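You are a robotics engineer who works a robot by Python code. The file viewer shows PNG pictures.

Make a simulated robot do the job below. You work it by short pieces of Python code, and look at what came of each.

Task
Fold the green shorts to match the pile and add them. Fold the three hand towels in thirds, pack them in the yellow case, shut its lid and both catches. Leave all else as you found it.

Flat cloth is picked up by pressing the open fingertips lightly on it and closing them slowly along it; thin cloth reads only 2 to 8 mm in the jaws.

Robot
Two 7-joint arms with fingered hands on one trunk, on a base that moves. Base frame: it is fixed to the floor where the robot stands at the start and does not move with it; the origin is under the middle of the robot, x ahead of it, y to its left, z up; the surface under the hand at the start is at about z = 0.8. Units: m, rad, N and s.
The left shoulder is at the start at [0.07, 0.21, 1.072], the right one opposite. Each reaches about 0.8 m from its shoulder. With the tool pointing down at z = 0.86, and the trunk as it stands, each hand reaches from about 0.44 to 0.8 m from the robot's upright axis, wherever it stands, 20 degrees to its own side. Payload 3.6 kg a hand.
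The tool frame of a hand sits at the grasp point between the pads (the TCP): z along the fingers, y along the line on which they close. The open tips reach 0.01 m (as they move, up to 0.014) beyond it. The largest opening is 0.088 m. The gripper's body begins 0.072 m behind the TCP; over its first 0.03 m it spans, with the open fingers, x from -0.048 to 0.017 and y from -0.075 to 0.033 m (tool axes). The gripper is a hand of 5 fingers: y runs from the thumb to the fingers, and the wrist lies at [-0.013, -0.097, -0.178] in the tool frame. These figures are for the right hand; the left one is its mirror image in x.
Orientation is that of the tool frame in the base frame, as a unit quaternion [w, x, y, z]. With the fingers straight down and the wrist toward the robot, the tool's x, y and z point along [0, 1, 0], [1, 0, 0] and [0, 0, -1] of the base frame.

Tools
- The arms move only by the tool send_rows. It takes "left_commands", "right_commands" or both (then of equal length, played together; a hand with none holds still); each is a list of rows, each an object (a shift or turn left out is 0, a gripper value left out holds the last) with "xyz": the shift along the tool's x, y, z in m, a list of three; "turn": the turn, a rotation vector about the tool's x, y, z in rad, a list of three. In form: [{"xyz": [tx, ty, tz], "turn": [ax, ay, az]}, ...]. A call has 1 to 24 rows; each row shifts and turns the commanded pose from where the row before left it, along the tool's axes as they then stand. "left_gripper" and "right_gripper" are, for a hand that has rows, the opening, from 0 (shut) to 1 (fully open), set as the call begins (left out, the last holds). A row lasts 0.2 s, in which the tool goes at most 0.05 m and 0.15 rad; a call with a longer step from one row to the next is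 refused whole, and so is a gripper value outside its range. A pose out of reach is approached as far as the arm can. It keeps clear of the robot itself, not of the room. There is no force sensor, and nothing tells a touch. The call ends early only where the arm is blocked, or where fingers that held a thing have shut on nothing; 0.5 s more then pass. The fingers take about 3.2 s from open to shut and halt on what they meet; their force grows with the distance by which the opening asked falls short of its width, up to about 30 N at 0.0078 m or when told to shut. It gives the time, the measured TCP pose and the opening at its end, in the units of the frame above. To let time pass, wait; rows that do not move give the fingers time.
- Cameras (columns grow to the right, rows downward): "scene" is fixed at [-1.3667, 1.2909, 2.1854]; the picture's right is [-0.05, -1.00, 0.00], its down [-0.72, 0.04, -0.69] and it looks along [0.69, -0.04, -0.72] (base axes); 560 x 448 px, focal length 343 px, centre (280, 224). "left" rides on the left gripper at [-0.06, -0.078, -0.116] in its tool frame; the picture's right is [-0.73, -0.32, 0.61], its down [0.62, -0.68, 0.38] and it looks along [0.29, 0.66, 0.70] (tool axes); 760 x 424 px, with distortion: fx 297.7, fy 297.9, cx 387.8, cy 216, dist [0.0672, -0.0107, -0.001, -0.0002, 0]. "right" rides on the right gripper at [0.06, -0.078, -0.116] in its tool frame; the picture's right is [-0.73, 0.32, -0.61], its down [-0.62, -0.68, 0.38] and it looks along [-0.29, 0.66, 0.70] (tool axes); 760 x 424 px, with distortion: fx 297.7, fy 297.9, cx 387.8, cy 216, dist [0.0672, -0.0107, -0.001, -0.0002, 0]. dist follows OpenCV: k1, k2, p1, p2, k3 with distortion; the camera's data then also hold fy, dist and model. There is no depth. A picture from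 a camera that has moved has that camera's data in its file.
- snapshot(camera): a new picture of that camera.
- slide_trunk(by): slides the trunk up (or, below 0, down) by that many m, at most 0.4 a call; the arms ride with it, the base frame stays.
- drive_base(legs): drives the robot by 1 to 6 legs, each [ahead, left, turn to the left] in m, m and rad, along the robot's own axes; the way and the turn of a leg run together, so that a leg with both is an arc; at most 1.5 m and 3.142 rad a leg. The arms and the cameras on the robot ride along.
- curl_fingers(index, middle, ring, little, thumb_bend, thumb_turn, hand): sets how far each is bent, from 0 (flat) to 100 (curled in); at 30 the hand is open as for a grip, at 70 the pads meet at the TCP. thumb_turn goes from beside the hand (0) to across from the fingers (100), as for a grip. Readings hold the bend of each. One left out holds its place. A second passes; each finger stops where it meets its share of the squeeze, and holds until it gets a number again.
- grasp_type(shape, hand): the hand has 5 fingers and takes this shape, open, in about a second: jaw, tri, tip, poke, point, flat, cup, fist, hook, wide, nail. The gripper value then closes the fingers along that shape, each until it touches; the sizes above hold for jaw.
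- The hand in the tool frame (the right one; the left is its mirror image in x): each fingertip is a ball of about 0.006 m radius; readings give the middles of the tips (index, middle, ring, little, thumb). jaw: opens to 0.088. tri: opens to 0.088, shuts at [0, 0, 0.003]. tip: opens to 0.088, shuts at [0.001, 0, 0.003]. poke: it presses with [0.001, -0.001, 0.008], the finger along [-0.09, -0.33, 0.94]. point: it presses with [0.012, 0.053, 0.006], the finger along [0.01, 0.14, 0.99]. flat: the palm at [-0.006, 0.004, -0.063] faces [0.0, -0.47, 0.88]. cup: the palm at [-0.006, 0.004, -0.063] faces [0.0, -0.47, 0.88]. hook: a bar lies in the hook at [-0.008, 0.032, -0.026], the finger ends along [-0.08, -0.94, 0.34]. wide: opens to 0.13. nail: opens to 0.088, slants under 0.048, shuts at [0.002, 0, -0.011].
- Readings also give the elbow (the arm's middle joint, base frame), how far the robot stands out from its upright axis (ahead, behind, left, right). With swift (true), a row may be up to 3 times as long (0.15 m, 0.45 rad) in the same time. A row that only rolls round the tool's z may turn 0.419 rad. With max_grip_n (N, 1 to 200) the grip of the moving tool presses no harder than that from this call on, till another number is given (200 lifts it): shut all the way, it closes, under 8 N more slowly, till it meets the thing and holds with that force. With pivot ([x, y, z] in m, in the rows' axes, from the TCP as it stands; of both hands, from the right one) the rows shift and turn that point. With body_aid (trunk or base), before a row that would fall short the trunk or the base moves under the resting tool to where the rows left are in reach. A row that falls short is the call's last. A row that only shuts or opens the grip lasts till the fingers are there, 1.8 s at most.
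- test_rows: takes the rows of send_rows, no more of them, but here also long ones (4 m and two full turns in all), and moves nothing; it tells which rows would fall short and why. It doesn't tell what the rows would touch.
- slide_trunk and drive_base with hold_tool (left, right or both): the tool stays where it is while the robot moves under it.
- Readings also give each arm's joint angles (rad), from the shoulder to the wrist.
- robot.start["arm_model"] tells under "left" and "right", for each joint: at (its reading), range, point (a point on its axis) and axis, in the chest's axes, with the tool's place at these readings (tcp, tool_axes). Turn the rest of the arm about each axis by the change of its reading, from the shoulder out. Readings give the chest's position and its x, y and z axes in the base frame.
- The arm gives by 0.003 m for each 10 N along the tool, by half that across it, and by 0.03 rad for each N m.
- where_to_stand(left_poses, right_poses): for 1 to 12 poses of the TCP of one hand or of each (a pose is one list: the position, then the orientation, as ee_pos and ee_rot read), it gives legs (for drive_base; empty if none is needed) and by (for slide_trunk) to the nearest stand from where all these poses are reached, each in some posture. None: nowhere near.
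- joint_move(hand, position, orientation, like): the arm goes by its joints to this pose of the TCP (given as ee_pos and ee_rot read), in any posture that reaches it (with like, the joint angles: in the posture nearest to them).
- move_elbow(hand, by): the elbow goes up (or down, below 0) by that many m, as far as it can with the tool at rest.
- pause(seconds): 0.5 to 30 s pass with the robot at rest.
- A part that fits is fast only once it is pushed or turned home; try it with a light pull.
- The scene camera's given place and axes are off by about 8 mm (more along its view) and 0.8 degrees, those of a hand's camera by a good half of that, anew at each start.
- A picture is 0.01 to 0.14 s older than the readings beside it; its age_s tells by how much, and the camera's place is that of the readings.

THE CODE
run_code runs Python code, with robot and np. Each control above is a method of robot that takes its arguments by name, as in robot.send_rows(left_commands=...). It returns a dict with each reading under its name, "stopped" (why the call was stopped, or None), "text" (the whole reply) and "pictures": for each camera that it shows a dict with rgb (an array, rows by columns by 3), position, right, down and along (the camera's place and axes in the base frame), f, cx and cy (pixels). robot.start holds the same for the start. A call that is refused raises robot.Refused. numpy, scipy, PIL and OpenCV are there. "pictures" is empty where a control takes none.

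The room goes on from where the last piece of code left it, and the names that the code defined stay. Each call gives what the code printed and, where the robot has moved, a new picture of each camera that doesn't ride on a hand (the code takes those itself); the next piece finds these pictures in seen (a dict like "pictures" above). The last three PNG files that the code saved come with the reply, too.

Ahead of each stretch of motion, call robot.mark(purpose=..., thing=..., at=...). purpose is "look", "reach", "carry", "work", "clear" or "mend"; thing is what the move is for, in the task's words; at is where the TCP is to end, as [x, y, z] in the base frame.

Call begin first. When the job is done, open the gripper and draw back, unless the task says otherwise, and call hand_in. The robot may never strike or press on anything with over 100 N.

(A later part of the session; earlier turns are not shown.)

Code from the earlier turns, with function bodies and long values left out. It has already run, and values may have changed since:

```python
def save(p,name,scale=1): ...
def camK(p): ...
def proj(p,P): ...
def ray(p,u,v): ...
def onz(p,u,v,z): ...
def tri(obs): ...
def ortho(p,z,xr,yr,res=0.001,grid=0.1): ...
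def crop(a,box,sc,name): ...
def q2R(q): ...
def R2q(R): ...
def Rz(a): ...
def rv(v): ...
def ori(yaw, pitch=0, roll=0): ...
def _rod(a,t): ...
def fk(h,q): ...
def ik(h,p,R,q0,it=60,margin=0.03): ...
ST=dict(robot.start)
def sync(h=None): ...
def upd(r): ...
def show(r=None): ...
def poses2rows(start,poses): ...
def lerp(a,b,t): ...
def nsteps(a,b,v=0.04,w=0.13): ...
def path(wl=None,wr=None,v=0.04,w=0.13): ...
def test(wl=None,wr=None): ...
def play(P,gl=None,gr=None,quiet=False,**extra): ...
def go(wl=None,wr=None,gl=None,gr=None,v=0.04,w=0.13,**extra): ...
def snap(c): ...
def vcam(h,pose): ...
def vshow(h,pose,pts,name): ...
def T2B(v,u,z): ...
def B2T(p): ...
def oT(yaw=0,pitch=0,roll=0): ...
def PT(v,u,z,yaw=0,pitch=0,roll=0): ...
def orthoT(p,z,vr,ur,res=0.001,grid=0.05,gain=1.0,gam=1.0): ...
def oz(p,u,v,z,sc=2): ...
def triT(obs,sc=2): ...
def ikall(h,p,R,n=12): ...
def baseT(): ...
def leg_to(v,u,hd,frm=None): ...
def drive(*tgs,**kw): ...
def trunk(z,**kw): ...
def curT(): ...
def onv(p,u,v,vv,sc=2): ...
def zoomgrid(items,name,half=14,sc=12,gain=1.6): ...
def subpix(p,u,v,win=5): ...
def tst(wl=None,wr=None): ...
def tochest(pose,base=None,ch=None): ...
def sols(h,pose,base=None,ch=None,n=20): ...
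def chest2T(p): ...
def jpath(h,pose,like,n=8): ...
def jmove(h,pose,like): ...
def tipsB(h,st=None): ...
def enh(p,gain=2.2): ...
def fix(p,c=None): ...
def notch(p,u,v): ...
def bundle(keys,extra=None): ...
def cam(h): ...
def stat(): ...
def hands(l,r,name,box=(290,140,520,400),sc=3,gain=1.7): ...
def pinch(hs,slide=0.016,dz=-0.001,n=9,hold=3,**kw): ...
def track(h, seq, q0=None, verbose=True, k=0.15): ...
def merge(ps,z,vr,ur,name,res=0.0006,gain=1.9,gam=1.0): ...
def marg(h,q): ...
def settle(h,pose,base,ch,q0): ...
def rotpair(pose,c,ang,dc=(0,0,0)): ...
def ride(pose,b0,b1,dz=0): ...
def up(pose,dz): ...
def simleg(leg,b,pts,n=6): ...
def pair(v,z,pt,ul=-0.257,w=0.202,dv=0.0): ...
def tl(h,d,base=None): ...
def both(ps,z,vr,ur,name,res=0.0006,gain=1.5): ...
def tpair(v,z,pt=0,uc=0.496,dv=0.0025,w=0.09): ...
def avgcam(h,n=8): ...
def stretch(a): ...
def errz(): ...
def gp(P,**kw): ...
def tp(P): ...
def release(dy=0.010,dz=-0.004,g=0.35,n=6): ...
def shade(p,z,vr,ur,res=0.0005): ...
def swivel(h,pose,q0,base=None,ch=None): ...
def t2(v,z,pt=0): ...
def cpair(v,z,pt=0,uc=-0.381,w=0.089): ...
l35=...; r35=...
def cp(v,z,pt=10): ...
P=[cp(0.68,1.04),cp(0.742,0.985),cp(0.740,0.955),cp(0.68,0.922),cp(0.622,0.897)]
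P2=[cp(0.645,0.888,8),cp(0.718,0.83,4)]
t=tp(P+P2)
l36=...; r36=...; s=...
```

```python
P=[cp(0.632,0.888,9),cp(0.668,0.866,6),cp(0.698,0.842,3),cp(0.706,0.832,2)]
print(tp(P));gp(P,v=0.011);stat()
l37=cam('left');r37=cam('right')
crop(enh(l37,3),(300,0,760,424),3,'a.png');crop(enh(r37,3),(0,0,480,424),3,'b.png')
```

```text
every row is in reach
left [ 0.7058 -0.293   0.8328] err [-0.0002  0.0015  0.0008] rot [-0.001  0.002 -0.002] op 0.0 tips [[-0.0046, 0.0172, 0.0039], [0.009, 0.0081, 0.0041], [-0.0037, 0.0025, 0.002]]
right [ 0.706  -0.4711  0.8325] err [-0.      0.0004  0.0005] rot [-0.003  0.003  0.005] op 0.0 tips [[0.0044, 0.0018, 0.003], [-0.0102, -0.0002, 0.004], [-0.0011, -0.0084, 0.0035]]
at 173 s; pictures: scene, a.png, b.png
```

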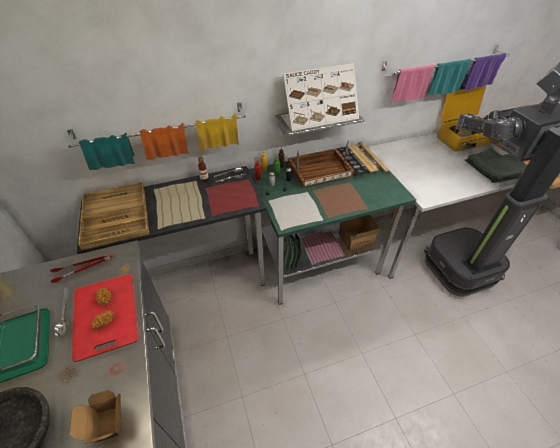

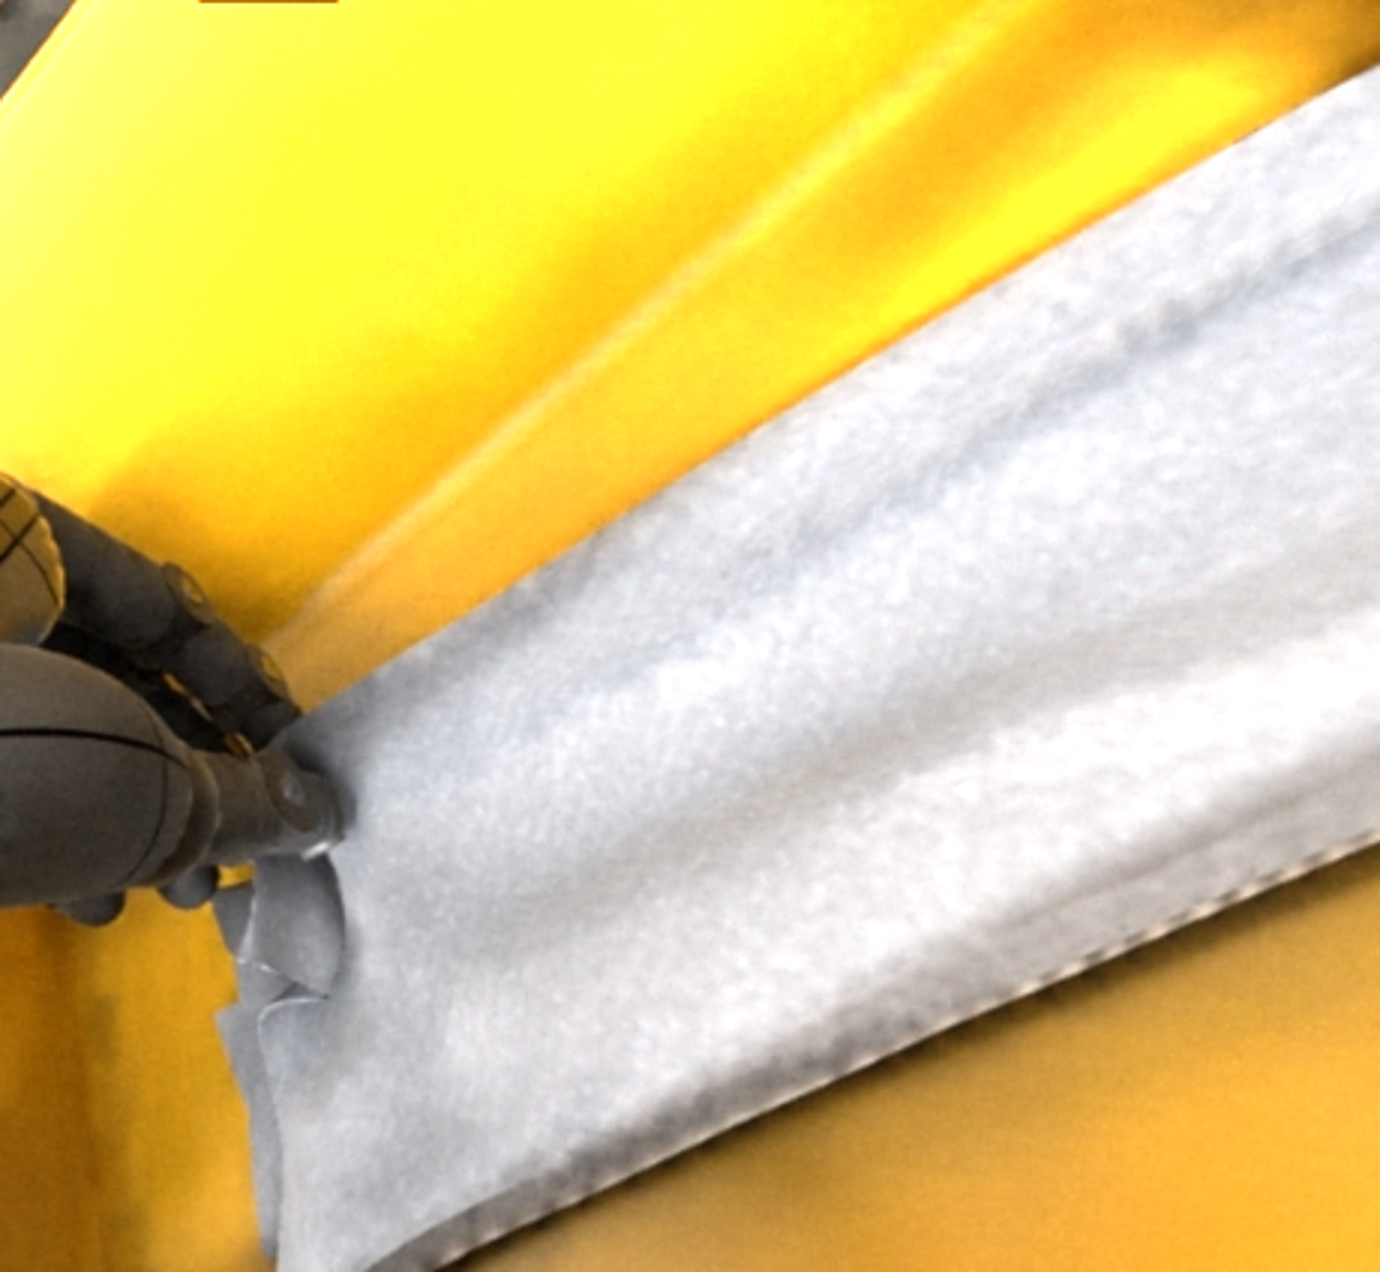

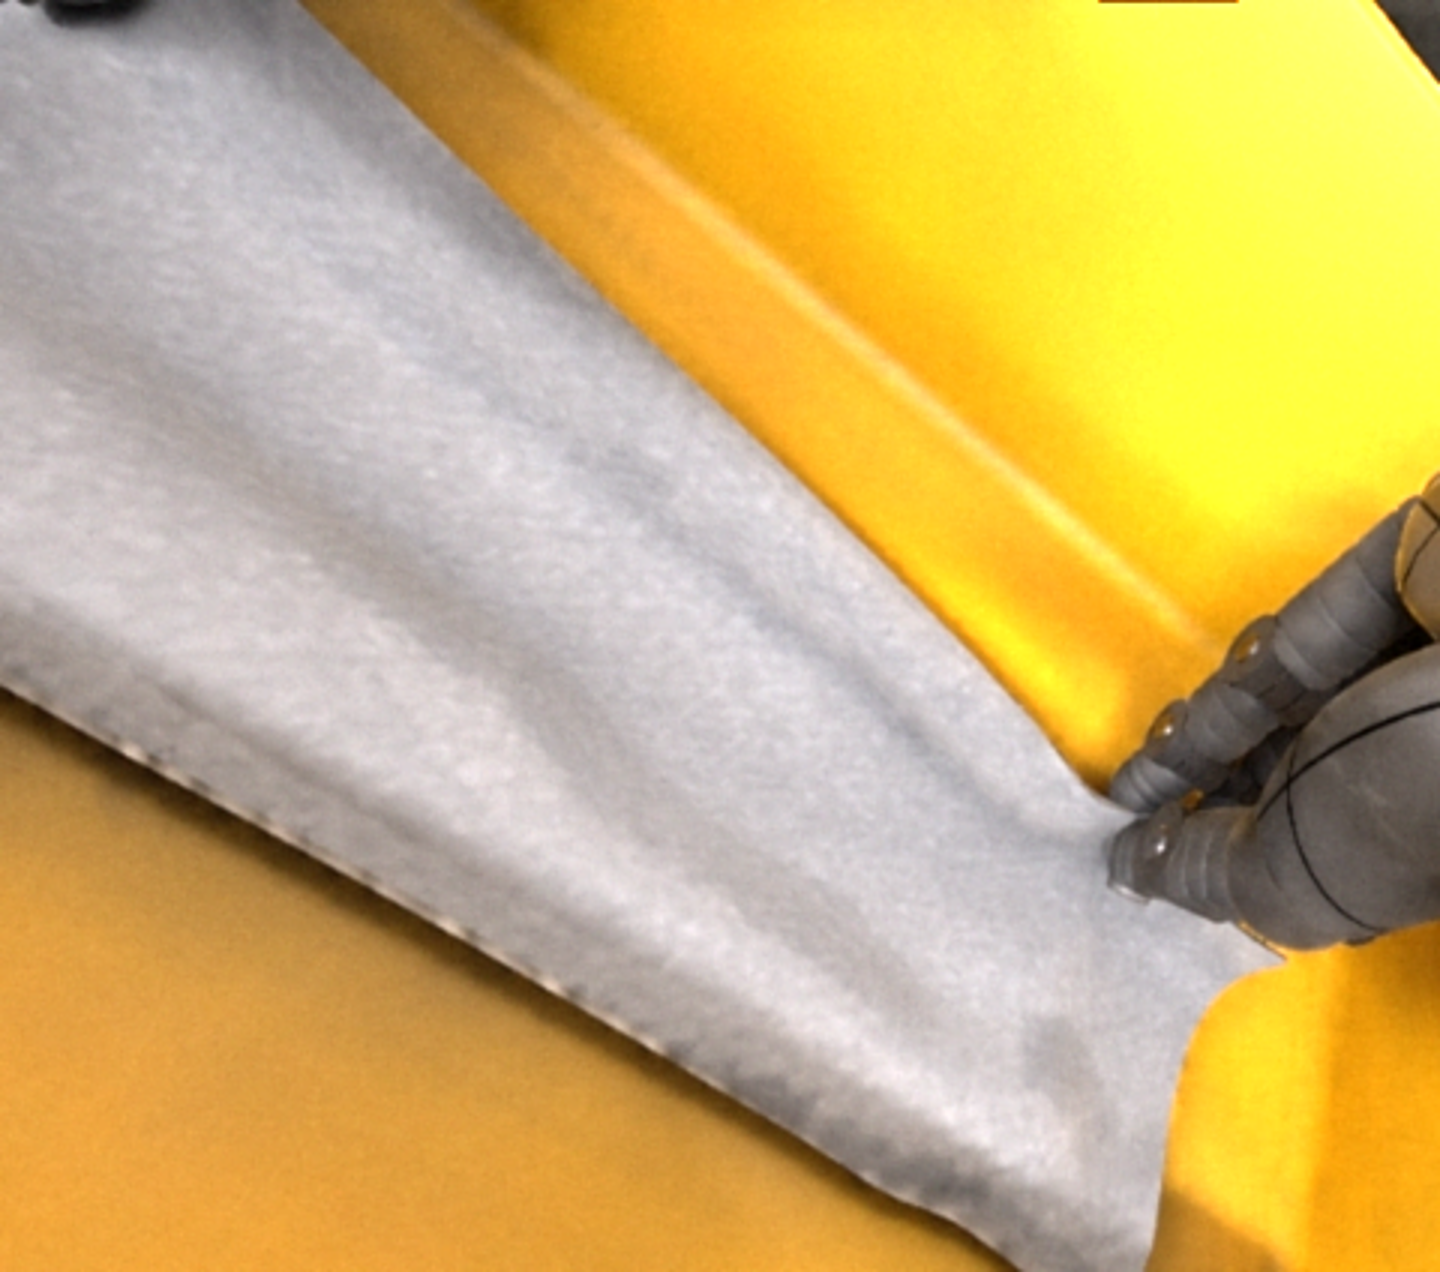

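```python
both([l37,r37],0.820,(0.56,0.80),(-0.56,-0.20),'a.png',res=0.0005,gain=2.3)
print(oz(l37,300+220/3,1015/3,0.812,1),oz(l37,300+215/3,890/3,0.812,1))
```

```text
[ 0.6977 -0.2533  0.812 ] [ 0.7208 -0.2602  0.812 ]
at 173 s; pictures: a.png
```

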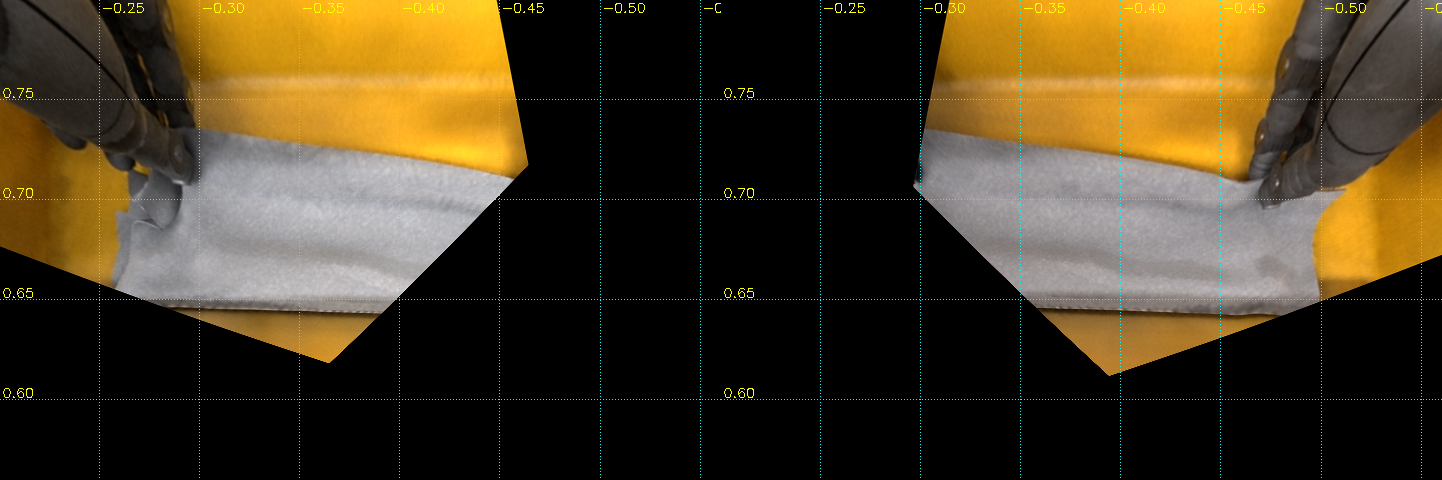

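```python
gp([(PT(0.694,-0.2945,0.826,0,2),PT(0.700,-0.4715,0.826,0,2))],v=0.006)
robot.mark(purpose='clear',thing='hand towel (grey)',at=[float(x) for x in T2B(0.62,-0.29,1.0)])
release(dy=0.0,dz=-0.003,g=0.3,n=6);stat()
P=[cp(0.698,0.87,2),cp(0.68,0.94,3),cp(0.635,1.0,3)]
print(tp(P));gp(P,v=[0.012,0.025,0.03],gl=0.45,gr=0.45);stat()
l38=cam('left');r38=cam('right')
both([l38,r38],0.820,(0.56,0.80),(-0.56,-0.20),'a.png',res=0.0005,gain=2.0);save(l38,'l.png',2);save(r38,'r.png',2)
```

```text
left [ 0.6941 -0.2926  0.829 ] err [0.0002 0.0019 0.    ] rot [-0.001  0.002 -0.003] op 0.0266 tips [[-0.005, 0.0195, 0.0036], [0.0091, 0.0189, 0.003], [0.0005, -0.0205, 0.0026]]
right [ 0.6999 -0.4707  0.8295] err [-0.      0.0008  0.0005] rot [-0.003  0.003  0.005] op 0.0272 tips [[0.0055, 0.0189, 0.0028], [-0.0088, 0.0191, 0.0028], [0.0, -0.0201, 0.002]]
every row is in reach
left [ 0.6347 -0.2925  1.0003] err [-0.0003  0.002   0.0003] rot [-0.003 -0.003 -0.003] op 0.04 tips [[-0.005, 0.0267, 0.0028], [0.0098, 0.0261, 0.0027], [0.0001, -0.0267, 0.0026]]
right [ 0.6346 -0.4708  1.0007] err [-0.0004  0.0007  0.0007] rot [-0.005  0.001 -0.   ] op 0.0387 tips [[0.0056, 0.0258, 0.0027], [-0.0092, 0.026, 0.0029], [0.0003, -0.0256, 0.0019]]
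at 179 s; pictures: scene, a.png, l.png, r.png
```

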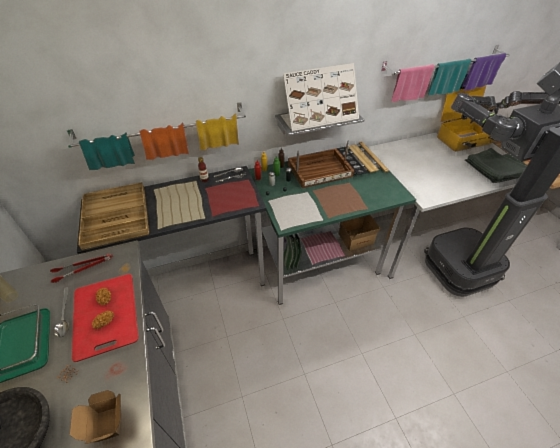

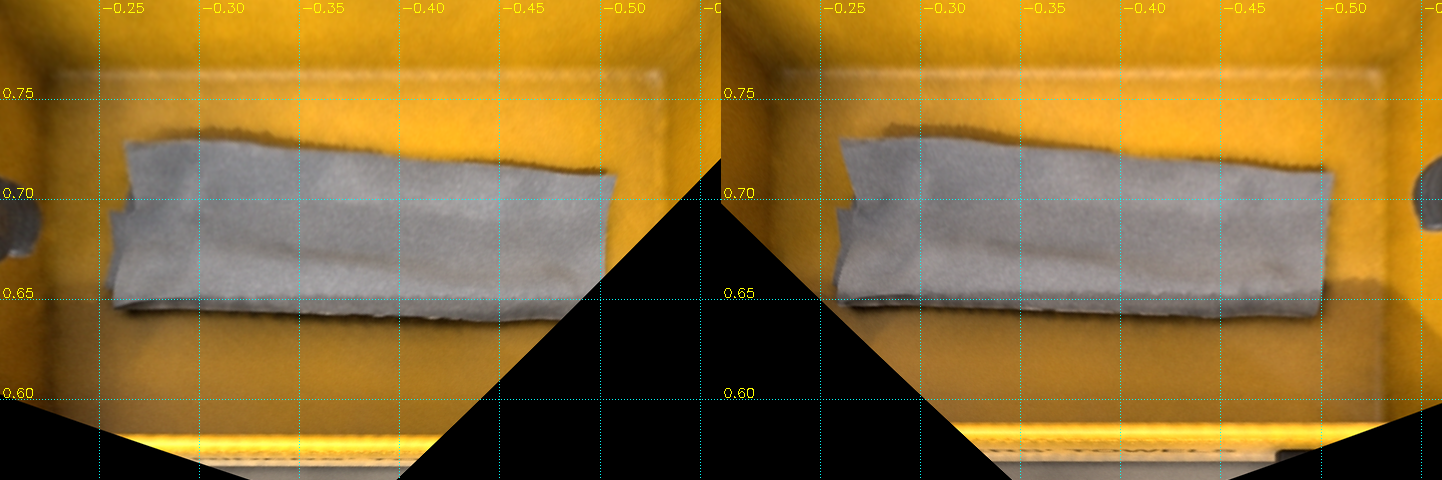

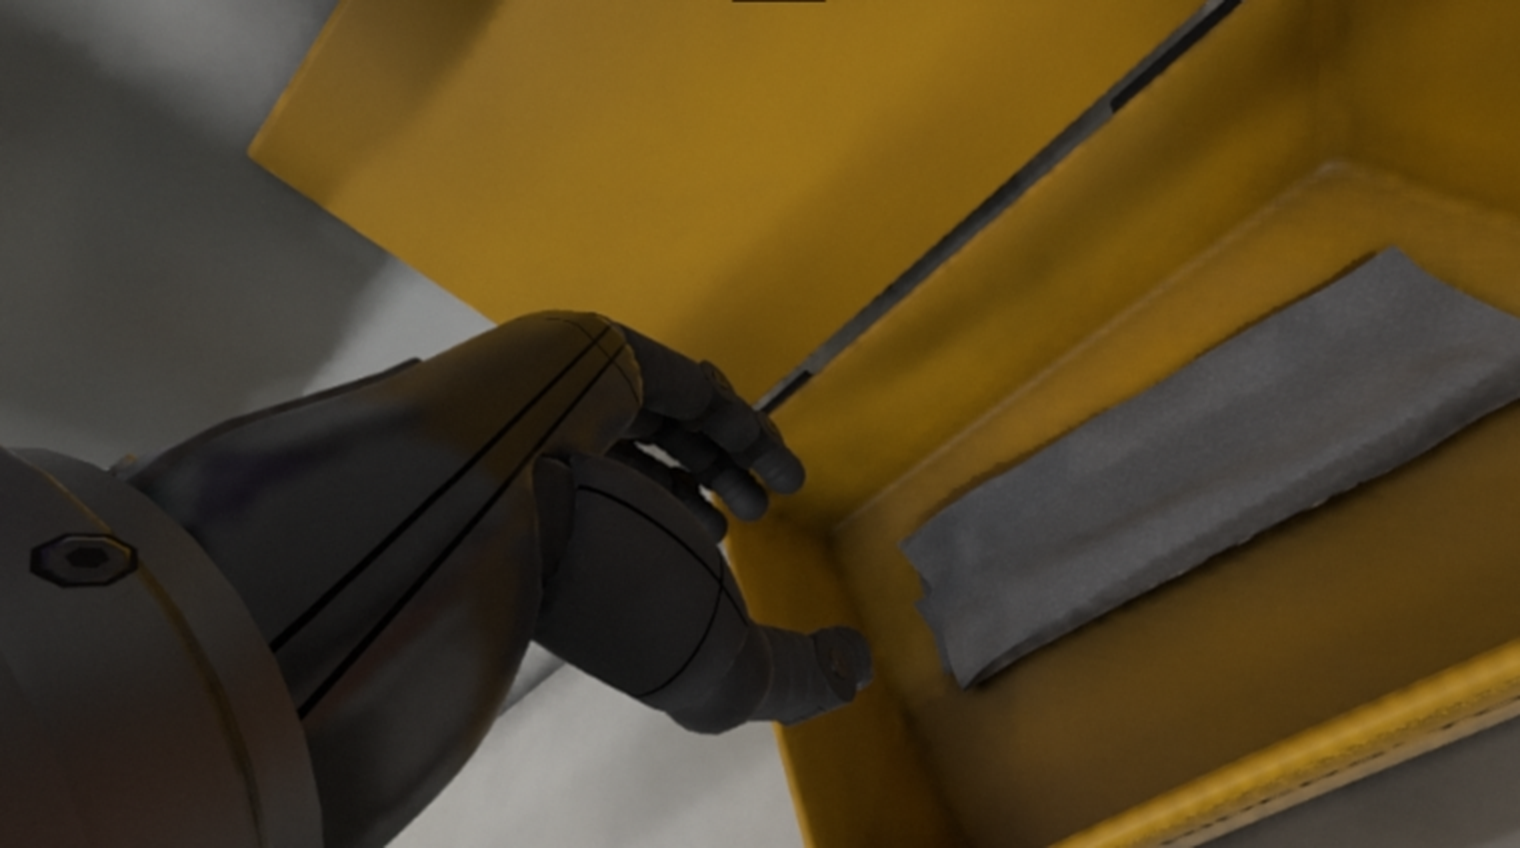

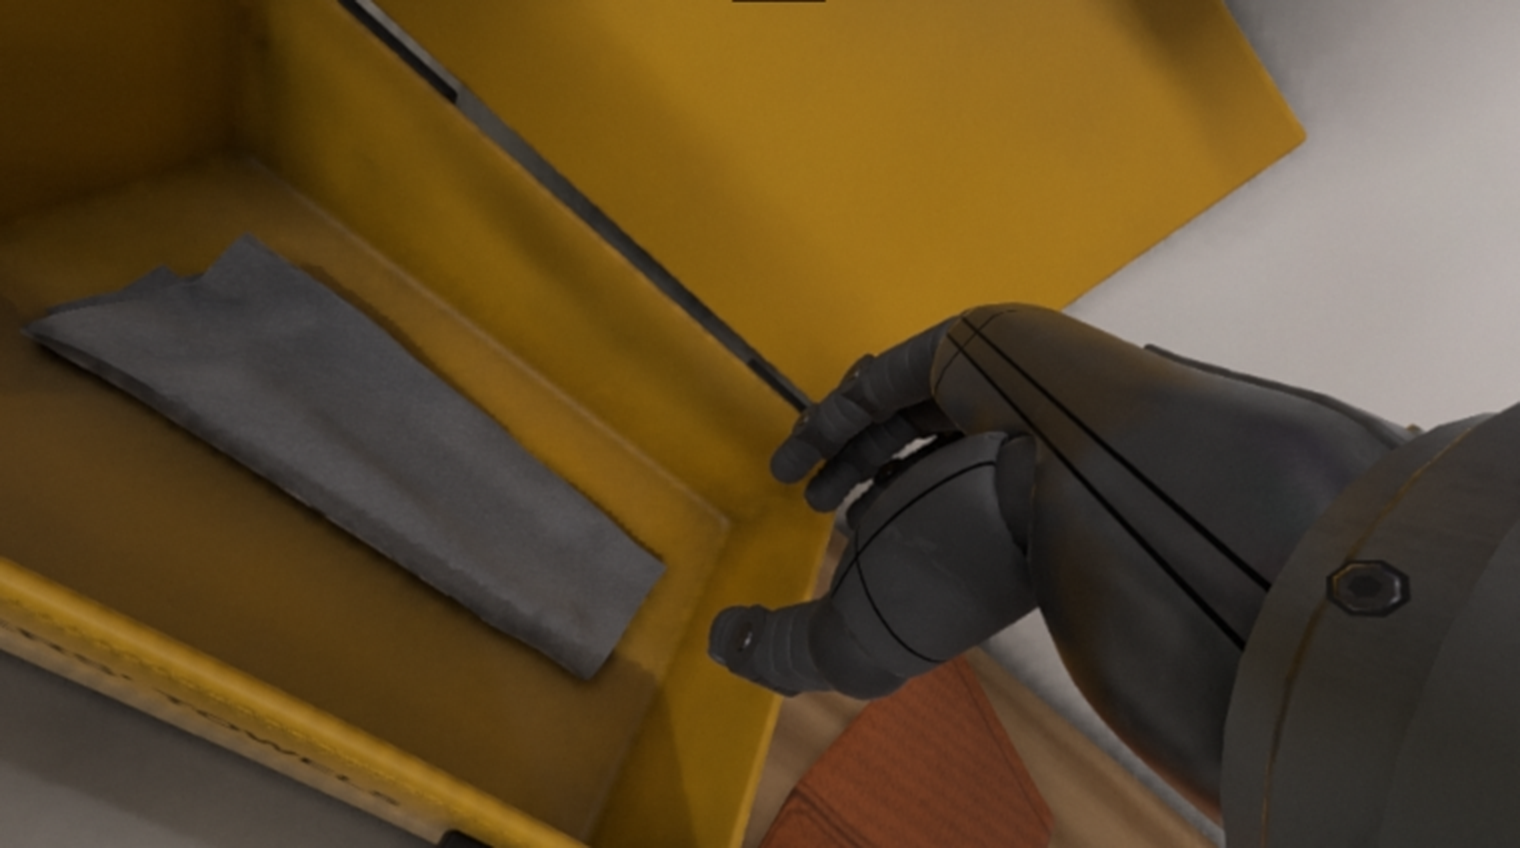

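```python
la=avgcam('left');ra=avgcam('right')
crop(enh(la,2.8),(435,235,555,355),10,'a.png');crop(enh(ra,2.6),(0,105,170,225),8,'b.png')
print('farL',triT([(l38,900,546),(r38,248,234)]),'F',triT([(l38,916,603),(r38,163,266)]),'nearL',triT([(l38,963,688),(r38,22,330)]),'farR',triT([(l38,1392,247),(r38,666,568)]))
```

```text
farL (array([ 0.7204, -0.267 ,  0.833 ]), [0.0014, 0.0014]) F (array([ 0.7009, -0.2517,  0.807 ]), [0.0011, 0.0011]) nearL (array([ 0.65  , -0.2544,  0.811 ]), [0.0007, 0.0007]) farR (array([ 0.7098, -0.5053,  0.824 ]), [0.0005, 0.0005])
at 179 s; pictures: a.png, b.png
```

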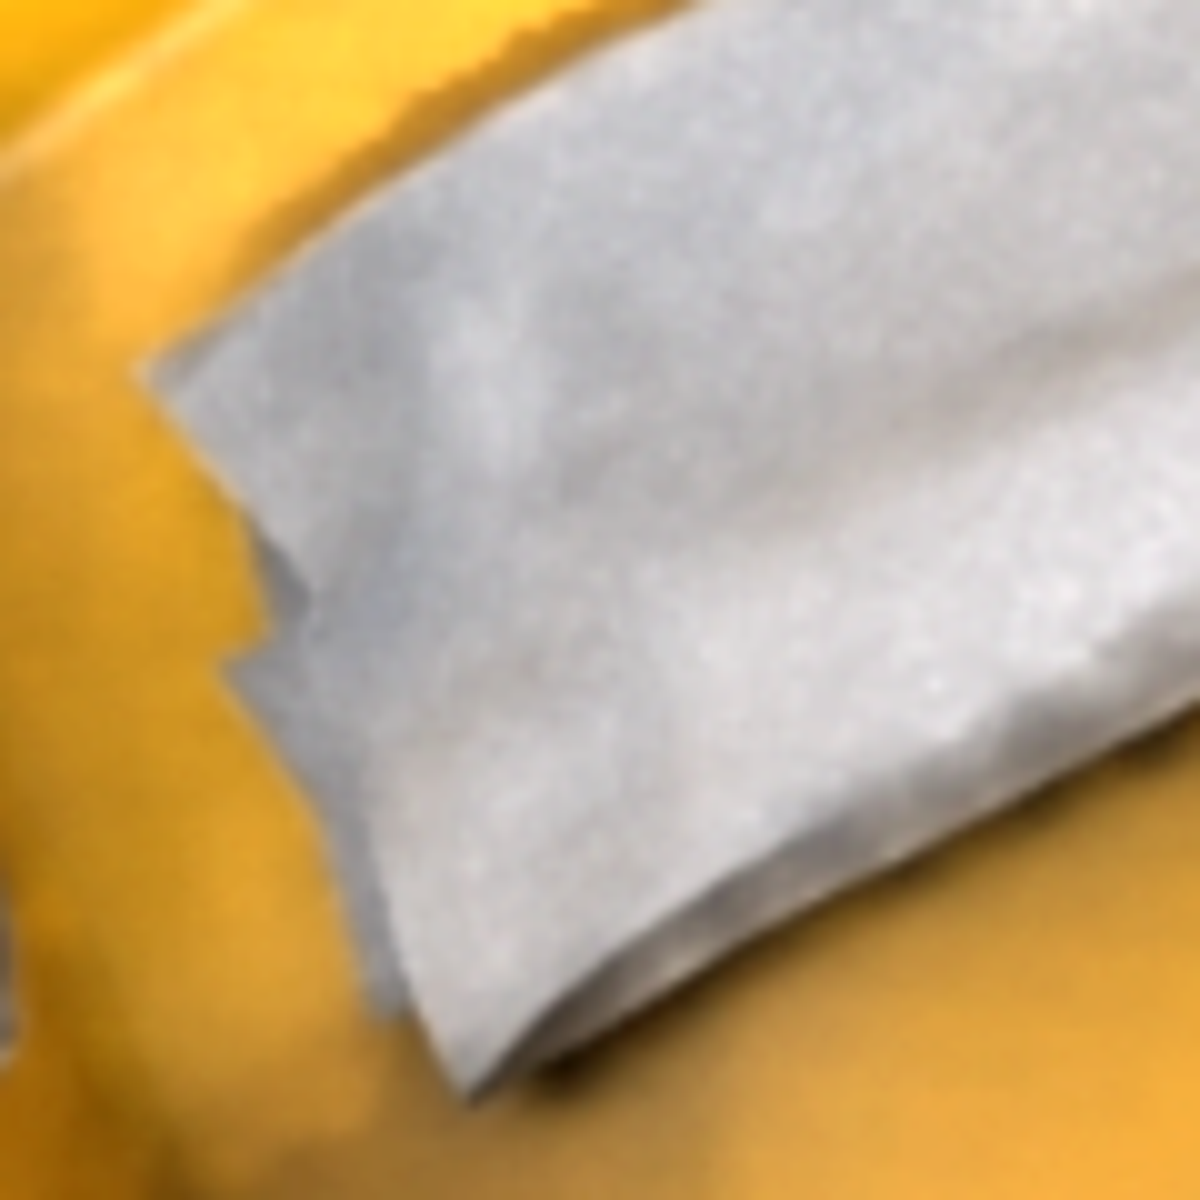

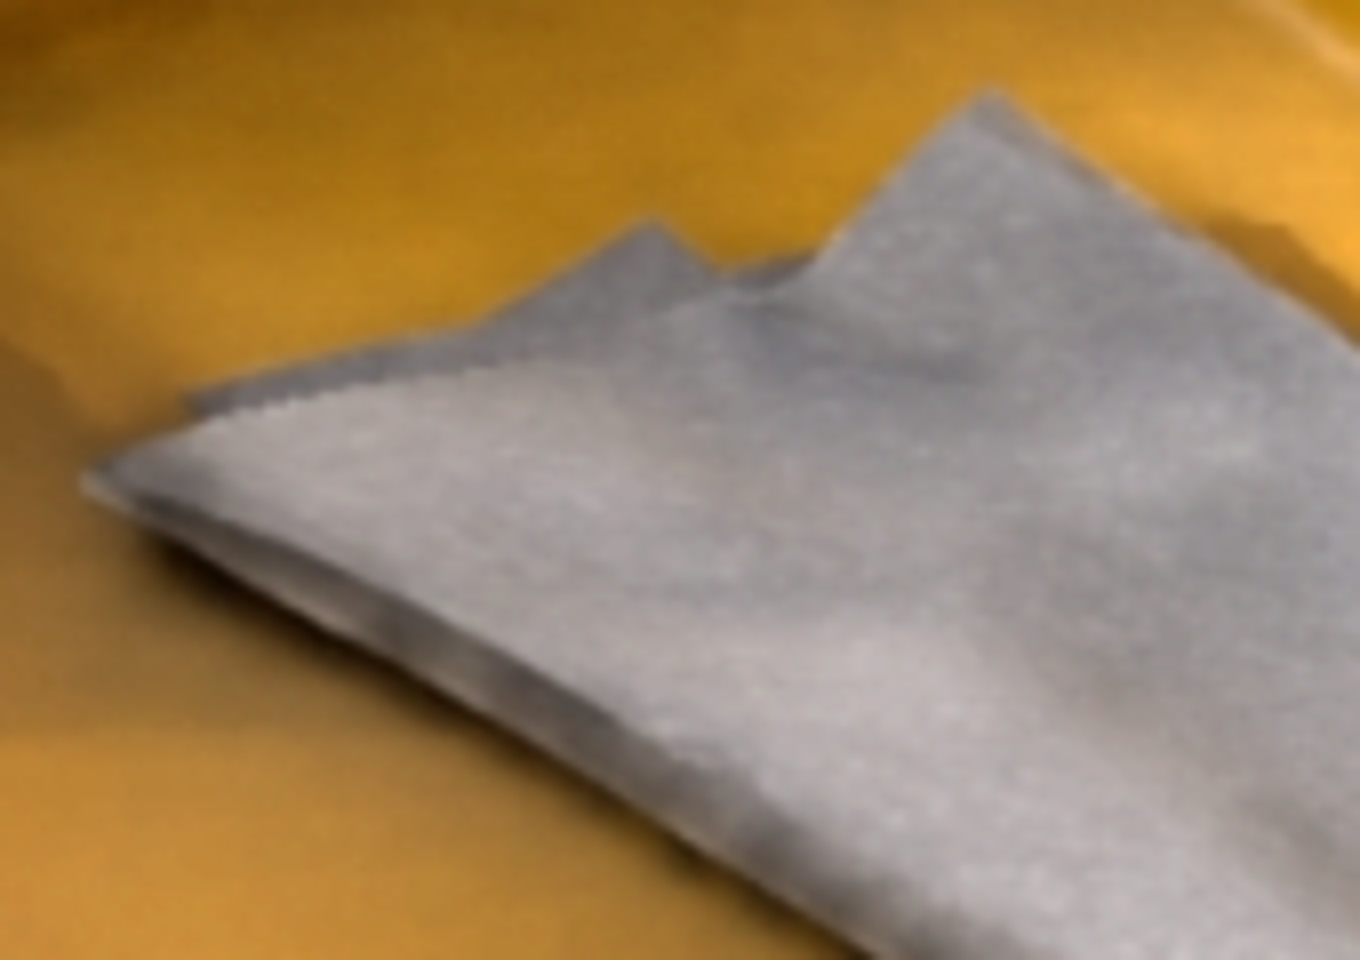

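```python
import inspect
stat()
```

```text
left [ 0.6347 -0.2925  1.0003] err [-0.0003  0.002   0.0003] rot [-0.003 -0.003 -0.003] op 0.04 tips [[-0.005, 0.0267, 0.0028], [0.0098, 0.0261, 0.0027], [0.0001, -0.0267, 0.0026]]
right [ 0.6346 -0.4708  1.0007] err [-0.0004  0.0007  0.0007] rot [-0.005  0.001 -0.   ] op 0.0387 tips [[0.0056, 0.0258, 0.0027], [-0.0092, 0.026, 0.0029], [0.0003, -0.0256, 0.0019]]
at 179 s; pictures: none, as the robot has not moved
```

```python
s=snap('scene');save(s,'s.png',2)
l=cam('left');r=cam('right');save(l,'l.png',2);save(r,'r.png',2)
print(baseT(),ST['chest position'],ST['left_joint angles'],ST['right_joint angles'])
print({k:v for k,v in ST.items() if k not in('text',)})
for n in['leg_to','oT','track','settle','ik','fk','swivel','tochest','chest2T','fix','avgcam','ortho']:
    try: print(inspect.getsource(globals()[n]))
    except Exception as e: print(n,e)
```

```text
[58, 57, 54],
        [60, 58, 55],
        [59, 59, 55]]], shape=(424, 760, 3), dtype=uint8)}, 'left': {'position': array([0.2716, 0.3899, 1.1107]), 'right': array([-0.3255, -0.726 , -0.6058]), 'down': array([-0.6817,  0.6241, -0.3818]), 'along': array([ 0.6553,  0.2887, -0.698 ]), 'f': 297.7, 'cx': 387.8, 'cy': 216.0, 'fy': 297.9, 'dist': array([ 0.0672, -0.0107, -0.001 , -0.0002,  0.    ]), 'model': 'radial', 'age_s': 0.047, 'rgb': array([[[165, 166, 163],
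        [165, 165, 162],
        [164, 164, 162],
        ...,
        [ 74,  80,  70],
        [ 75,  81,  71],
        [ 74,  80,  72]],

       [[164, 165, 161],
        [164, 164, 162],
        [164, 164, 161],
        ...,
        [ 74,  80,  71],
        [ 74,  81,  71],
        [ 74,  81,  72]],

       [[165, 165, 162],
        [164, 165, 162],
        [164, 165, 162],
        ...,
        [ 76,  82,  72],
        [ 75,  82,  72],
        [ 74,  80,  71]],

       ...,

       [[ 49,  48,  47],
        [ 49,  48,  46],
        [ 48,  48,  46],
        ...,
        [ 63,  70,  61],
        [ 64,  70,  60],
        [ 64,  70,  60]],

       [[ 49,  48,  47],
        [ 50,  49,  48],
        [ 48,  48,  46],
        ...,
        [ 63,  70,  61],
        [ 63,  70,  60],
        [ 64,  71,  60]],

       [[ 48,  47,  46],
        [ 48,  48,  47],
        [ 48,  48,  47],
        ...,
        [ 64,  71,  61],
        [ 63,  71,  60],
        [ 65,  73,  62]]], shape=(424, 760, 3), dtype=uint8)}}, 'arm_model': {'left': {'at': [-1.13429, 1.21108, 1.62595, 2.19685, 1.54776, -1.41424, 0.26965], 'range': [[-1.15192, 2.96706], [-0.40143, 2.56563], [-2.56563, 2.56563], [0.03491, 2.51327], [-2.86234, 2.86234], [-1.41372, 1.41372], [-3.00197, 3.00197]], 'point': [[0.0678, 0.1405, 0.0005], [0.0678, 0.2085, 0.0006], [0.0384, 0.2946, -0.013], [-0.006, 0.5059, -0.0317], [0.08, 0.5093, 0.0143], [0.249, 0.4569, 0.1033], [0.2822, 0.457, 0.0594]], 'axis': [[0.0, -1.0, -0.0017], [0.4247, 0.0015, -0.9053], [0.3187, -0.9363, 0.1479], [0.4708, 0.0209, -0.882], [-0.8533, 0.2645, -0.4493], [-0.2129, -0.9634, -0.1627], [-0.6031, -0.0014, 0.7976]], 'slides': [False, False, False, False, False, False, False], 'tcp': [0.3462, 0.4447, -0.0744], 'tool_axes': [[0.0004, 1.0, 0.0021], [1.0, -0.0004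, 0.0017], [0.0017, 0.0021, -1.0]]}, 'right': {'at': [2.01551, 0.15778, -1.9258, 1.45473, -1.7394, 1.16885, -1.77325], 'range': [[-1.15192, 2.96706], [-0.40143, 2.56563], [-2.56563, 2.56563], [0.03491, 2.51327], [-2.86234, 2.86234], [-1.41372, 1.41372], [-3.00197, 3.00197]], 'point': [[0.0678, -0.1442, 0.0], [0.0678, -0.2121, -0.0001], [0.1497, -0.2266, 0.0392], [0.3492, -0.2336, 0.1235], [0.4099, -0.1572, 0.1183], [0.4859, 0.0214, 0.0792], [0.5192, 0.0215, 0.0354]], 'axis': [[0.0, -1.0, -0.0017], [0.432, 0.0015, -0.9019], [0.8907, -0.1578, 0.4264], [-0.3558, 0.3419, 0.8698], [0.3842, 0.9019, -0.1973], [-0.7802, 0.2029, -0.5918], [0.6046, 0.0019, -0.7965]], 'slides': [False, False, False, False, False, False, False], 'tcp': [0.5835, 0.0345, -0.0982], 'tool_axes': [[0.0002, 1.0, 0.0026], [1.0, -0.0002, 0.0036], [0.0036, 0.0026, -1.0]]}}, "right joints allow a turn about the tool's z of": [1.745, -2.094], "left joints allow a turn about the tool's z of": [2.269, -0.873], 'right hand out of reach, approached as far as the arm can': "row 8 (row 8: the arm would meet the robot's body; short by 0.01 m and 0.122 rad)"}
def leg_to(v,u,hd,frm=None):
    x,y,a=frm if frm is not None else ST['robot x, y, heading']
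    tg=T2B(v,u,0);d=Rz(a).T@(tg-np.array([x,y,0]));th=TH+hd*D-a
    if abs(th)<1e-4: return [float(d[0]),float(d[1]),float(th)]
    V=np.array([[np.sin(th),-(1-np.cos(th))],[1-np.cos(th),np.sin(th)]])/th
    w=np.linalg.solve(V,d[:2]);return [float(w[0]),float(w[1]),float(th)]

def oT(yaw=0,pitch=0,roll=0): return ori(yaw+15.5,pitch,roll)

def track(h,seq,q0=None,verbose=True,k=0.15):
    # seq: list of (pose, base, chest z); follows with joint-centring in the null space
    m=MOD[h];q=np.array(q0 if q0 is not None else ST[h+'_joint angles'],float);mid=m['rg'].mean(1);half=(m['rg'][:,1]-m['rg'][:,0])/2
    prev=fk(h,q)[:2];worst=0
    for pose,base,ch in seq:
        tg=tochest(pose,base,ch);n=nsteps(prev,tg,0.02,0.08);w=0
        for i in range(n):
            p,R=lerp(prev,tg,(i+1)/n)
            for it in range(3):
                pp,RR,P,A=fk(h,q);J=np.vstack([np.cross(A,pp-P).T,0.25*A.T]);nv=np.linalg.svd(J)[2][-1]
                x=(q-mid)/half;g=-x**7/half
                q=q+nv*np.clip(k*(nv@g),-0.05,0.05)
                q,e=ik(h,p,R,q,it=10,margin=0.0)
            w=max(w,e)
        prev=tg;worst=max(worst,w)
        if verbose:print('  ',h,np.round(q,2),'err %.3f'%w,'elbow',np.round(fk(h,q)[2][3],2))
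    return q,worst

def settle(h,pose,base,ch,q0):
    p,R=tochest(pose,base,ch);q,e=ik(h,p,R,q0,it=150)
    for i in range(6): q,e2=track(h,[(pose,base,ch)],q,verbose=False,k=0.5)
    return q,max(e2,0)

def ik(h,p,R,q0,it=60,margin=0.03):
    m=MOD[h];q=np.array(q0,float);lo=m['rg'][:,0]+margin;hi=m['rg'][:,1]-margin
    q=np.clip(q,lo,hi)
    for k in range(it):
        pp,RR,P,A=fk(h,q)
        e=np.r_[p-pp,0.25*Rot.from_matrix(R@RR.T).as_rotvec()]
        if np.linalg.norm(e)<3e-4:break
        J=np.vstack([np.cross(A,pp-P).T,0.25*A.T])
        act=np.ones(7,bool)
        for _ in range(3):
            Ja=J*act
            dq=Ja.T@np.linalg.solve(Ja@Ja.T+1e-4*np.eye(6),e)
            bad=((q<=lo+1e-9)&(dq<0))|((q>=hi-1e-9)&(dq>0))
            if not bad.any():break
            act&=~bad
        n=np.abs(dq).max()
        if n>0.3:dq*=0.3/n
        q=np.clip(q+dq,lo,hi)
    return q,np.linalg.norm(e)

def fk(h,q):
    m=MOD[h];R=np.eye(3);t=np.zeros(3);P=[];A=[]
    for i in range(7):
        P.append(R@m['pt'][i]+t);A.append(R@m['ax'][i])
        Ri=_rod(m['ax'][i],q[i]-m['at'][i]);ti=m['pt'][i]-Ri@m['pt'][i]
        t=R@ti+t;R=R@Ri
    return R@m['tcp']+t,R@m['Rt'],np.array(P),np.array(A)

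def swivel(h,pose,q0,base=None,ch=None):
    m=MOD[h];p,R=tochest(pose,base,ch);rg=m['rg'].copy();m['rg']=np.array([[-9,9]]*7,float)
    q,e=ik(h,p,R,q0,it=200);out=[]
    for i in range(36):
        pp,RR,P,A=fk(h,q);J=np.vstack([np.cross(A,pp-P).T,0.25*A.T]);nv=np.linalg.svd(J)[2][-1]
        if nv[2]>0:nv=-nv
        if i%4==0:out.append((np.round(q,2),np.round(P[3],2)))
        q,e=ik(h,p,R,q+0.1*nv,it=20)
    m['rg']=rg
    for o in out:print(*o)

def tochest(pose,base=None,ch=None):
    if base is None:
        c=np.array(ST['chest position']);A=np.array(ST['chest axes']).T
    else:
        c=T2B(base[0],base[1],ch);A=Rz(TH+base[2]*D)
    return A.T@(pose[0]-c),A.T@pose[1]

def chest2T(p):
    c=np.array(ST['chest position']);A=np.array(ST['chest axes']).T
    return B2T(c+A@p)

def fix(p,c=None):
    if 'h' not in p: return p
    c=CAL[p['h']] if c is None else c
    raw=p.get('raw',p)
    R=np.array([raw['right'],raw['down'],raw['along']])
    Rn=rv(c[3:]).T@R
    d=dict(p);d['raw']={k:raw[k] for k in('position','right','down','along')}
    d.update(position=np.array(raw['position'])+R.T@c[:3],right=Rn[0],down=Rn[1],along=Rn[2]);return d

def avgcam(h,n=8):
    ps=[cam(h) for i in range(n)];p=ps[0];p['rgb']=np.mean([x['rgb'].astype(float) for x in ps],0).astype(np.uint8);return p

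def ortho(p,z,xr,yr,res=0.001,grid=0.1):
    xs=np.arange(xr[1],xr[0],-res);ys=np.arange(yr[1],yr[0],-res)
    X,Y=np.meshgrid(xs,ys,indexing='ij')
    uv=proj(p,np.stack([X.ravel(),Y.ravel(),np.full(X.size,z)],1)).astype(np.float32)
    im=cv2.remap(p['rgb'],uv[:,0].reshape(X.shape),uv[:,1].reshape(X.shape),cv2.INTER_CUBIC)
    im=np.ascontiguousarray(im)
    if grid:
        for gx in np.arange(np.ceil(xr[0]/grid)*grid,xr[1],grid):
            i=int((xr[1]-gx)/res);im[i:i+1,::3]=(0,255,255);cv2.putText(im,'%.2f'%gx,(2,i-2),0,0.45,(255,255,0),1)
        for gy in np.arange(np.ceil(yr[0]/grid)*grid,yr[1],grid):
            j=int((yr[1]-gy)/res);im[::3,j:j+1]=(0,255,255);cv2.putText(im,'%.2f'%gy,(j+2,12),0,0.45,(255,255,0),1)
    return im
at 179 s; pictures: s.png, l.png, r.png
```

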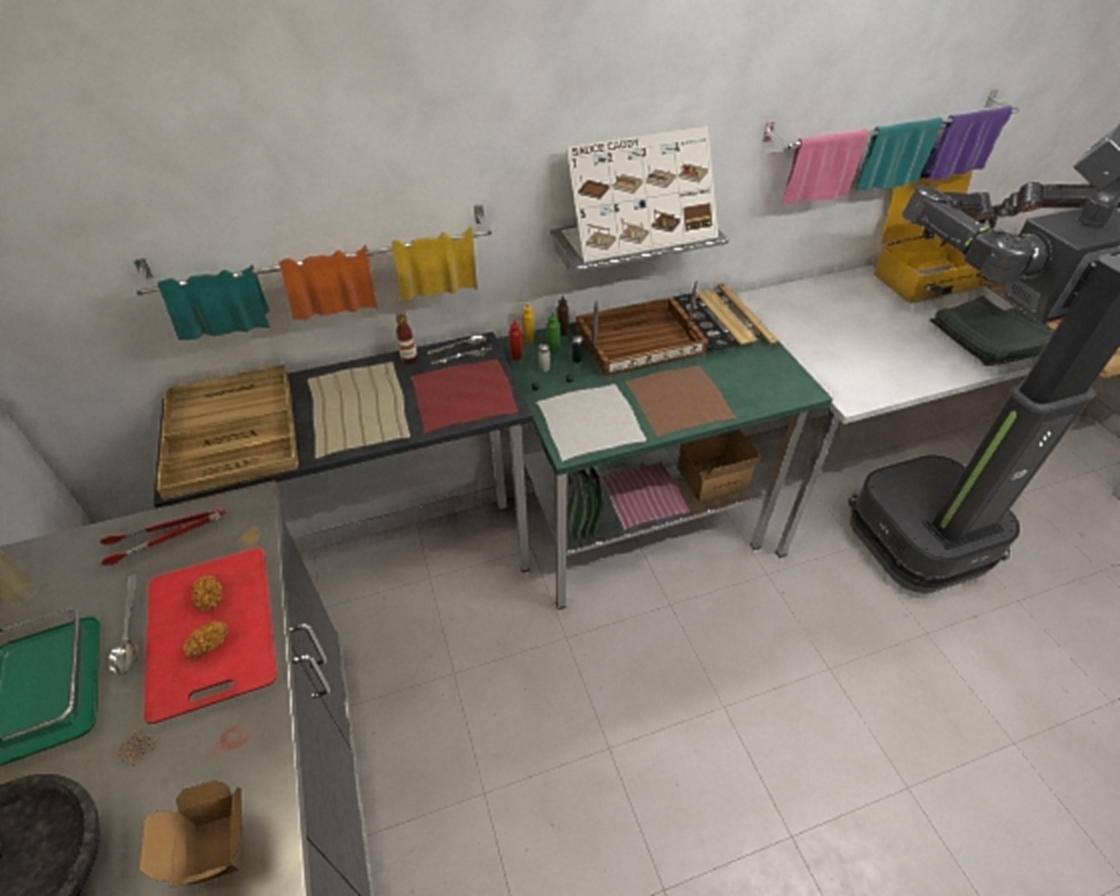

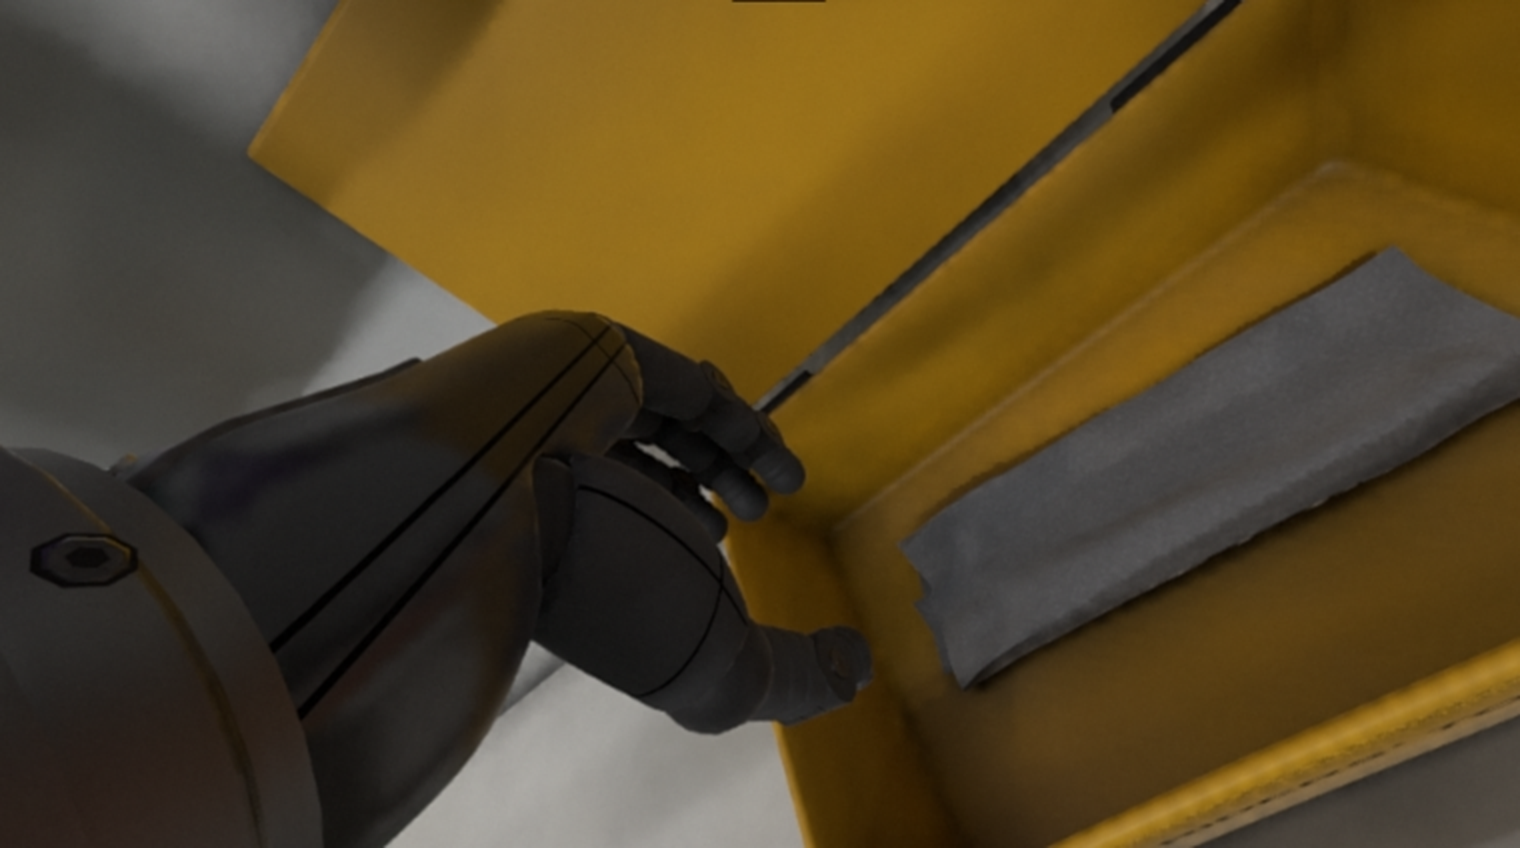

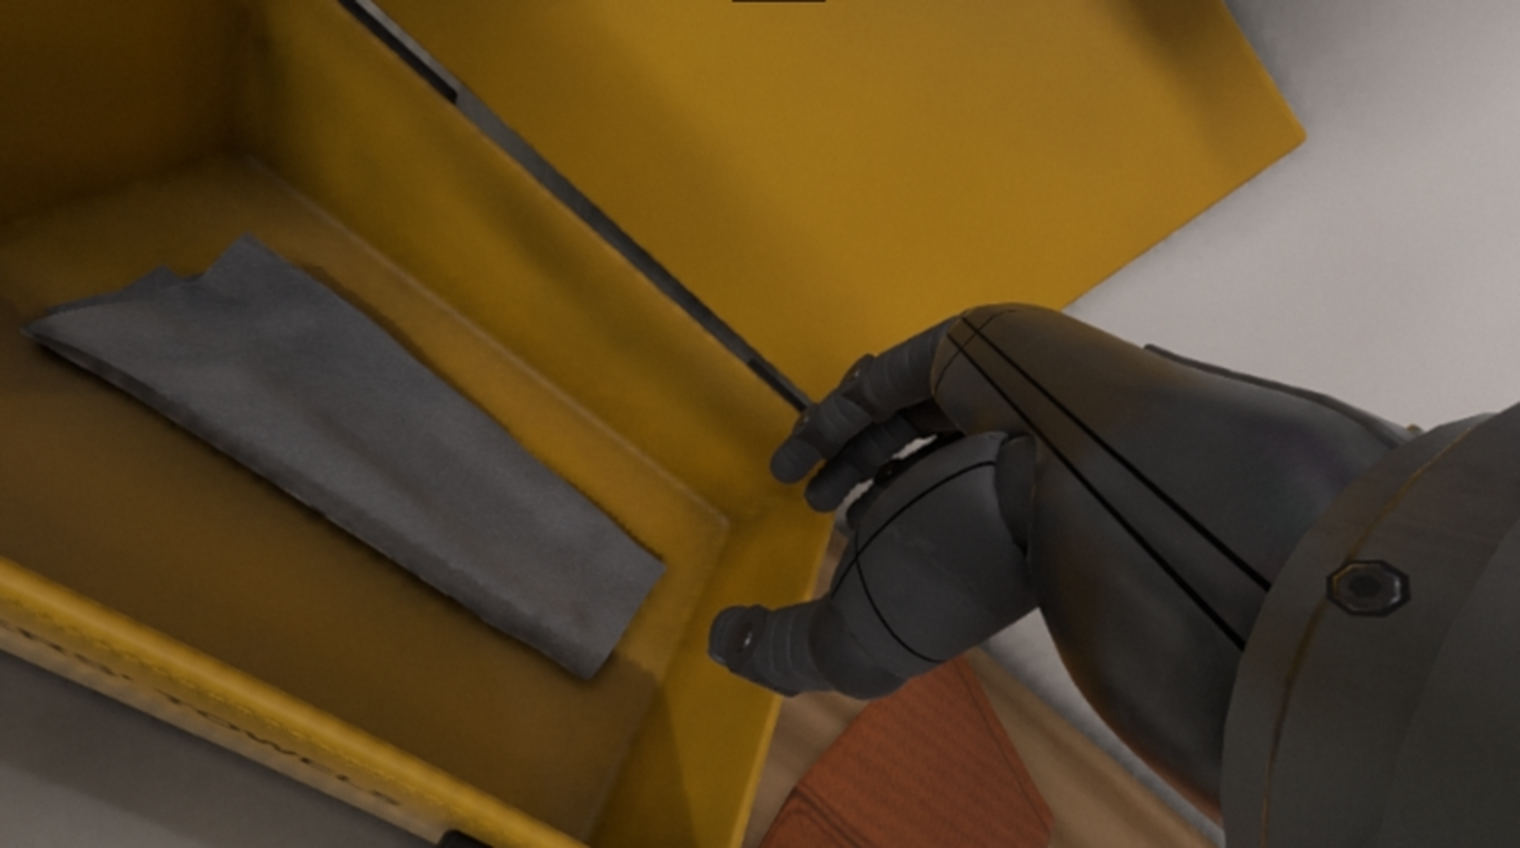

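```python
robot.mark(purpose='reach',thing='brown hand towel',at=[float(x) for x in T2B(0.405,0.78,0.83)])
drive((-0.13,-0.05,0),(-0.18,0.935,0))
curT()
l=avgcam('left',3);r=avgcam('right',3);save(l,'l.png',2);save(r,'r.png',2)
both([l,r],0.823,(0.18,0.56),(0.58,0.98),'o.png',0.0006,1.3)
```

```text
legs [[-0.225  0.164  0.003]
 [-0.05   0.985  0.   ]] now [-0.1889  0.9339  0.1417] None
left [0.3531 0.8547 1.0003] open 0.04
right [0.3536 0.6766 1.0003] open 0.0387
at 186 s; pictures: scene, l.png, r.png, o.png
```

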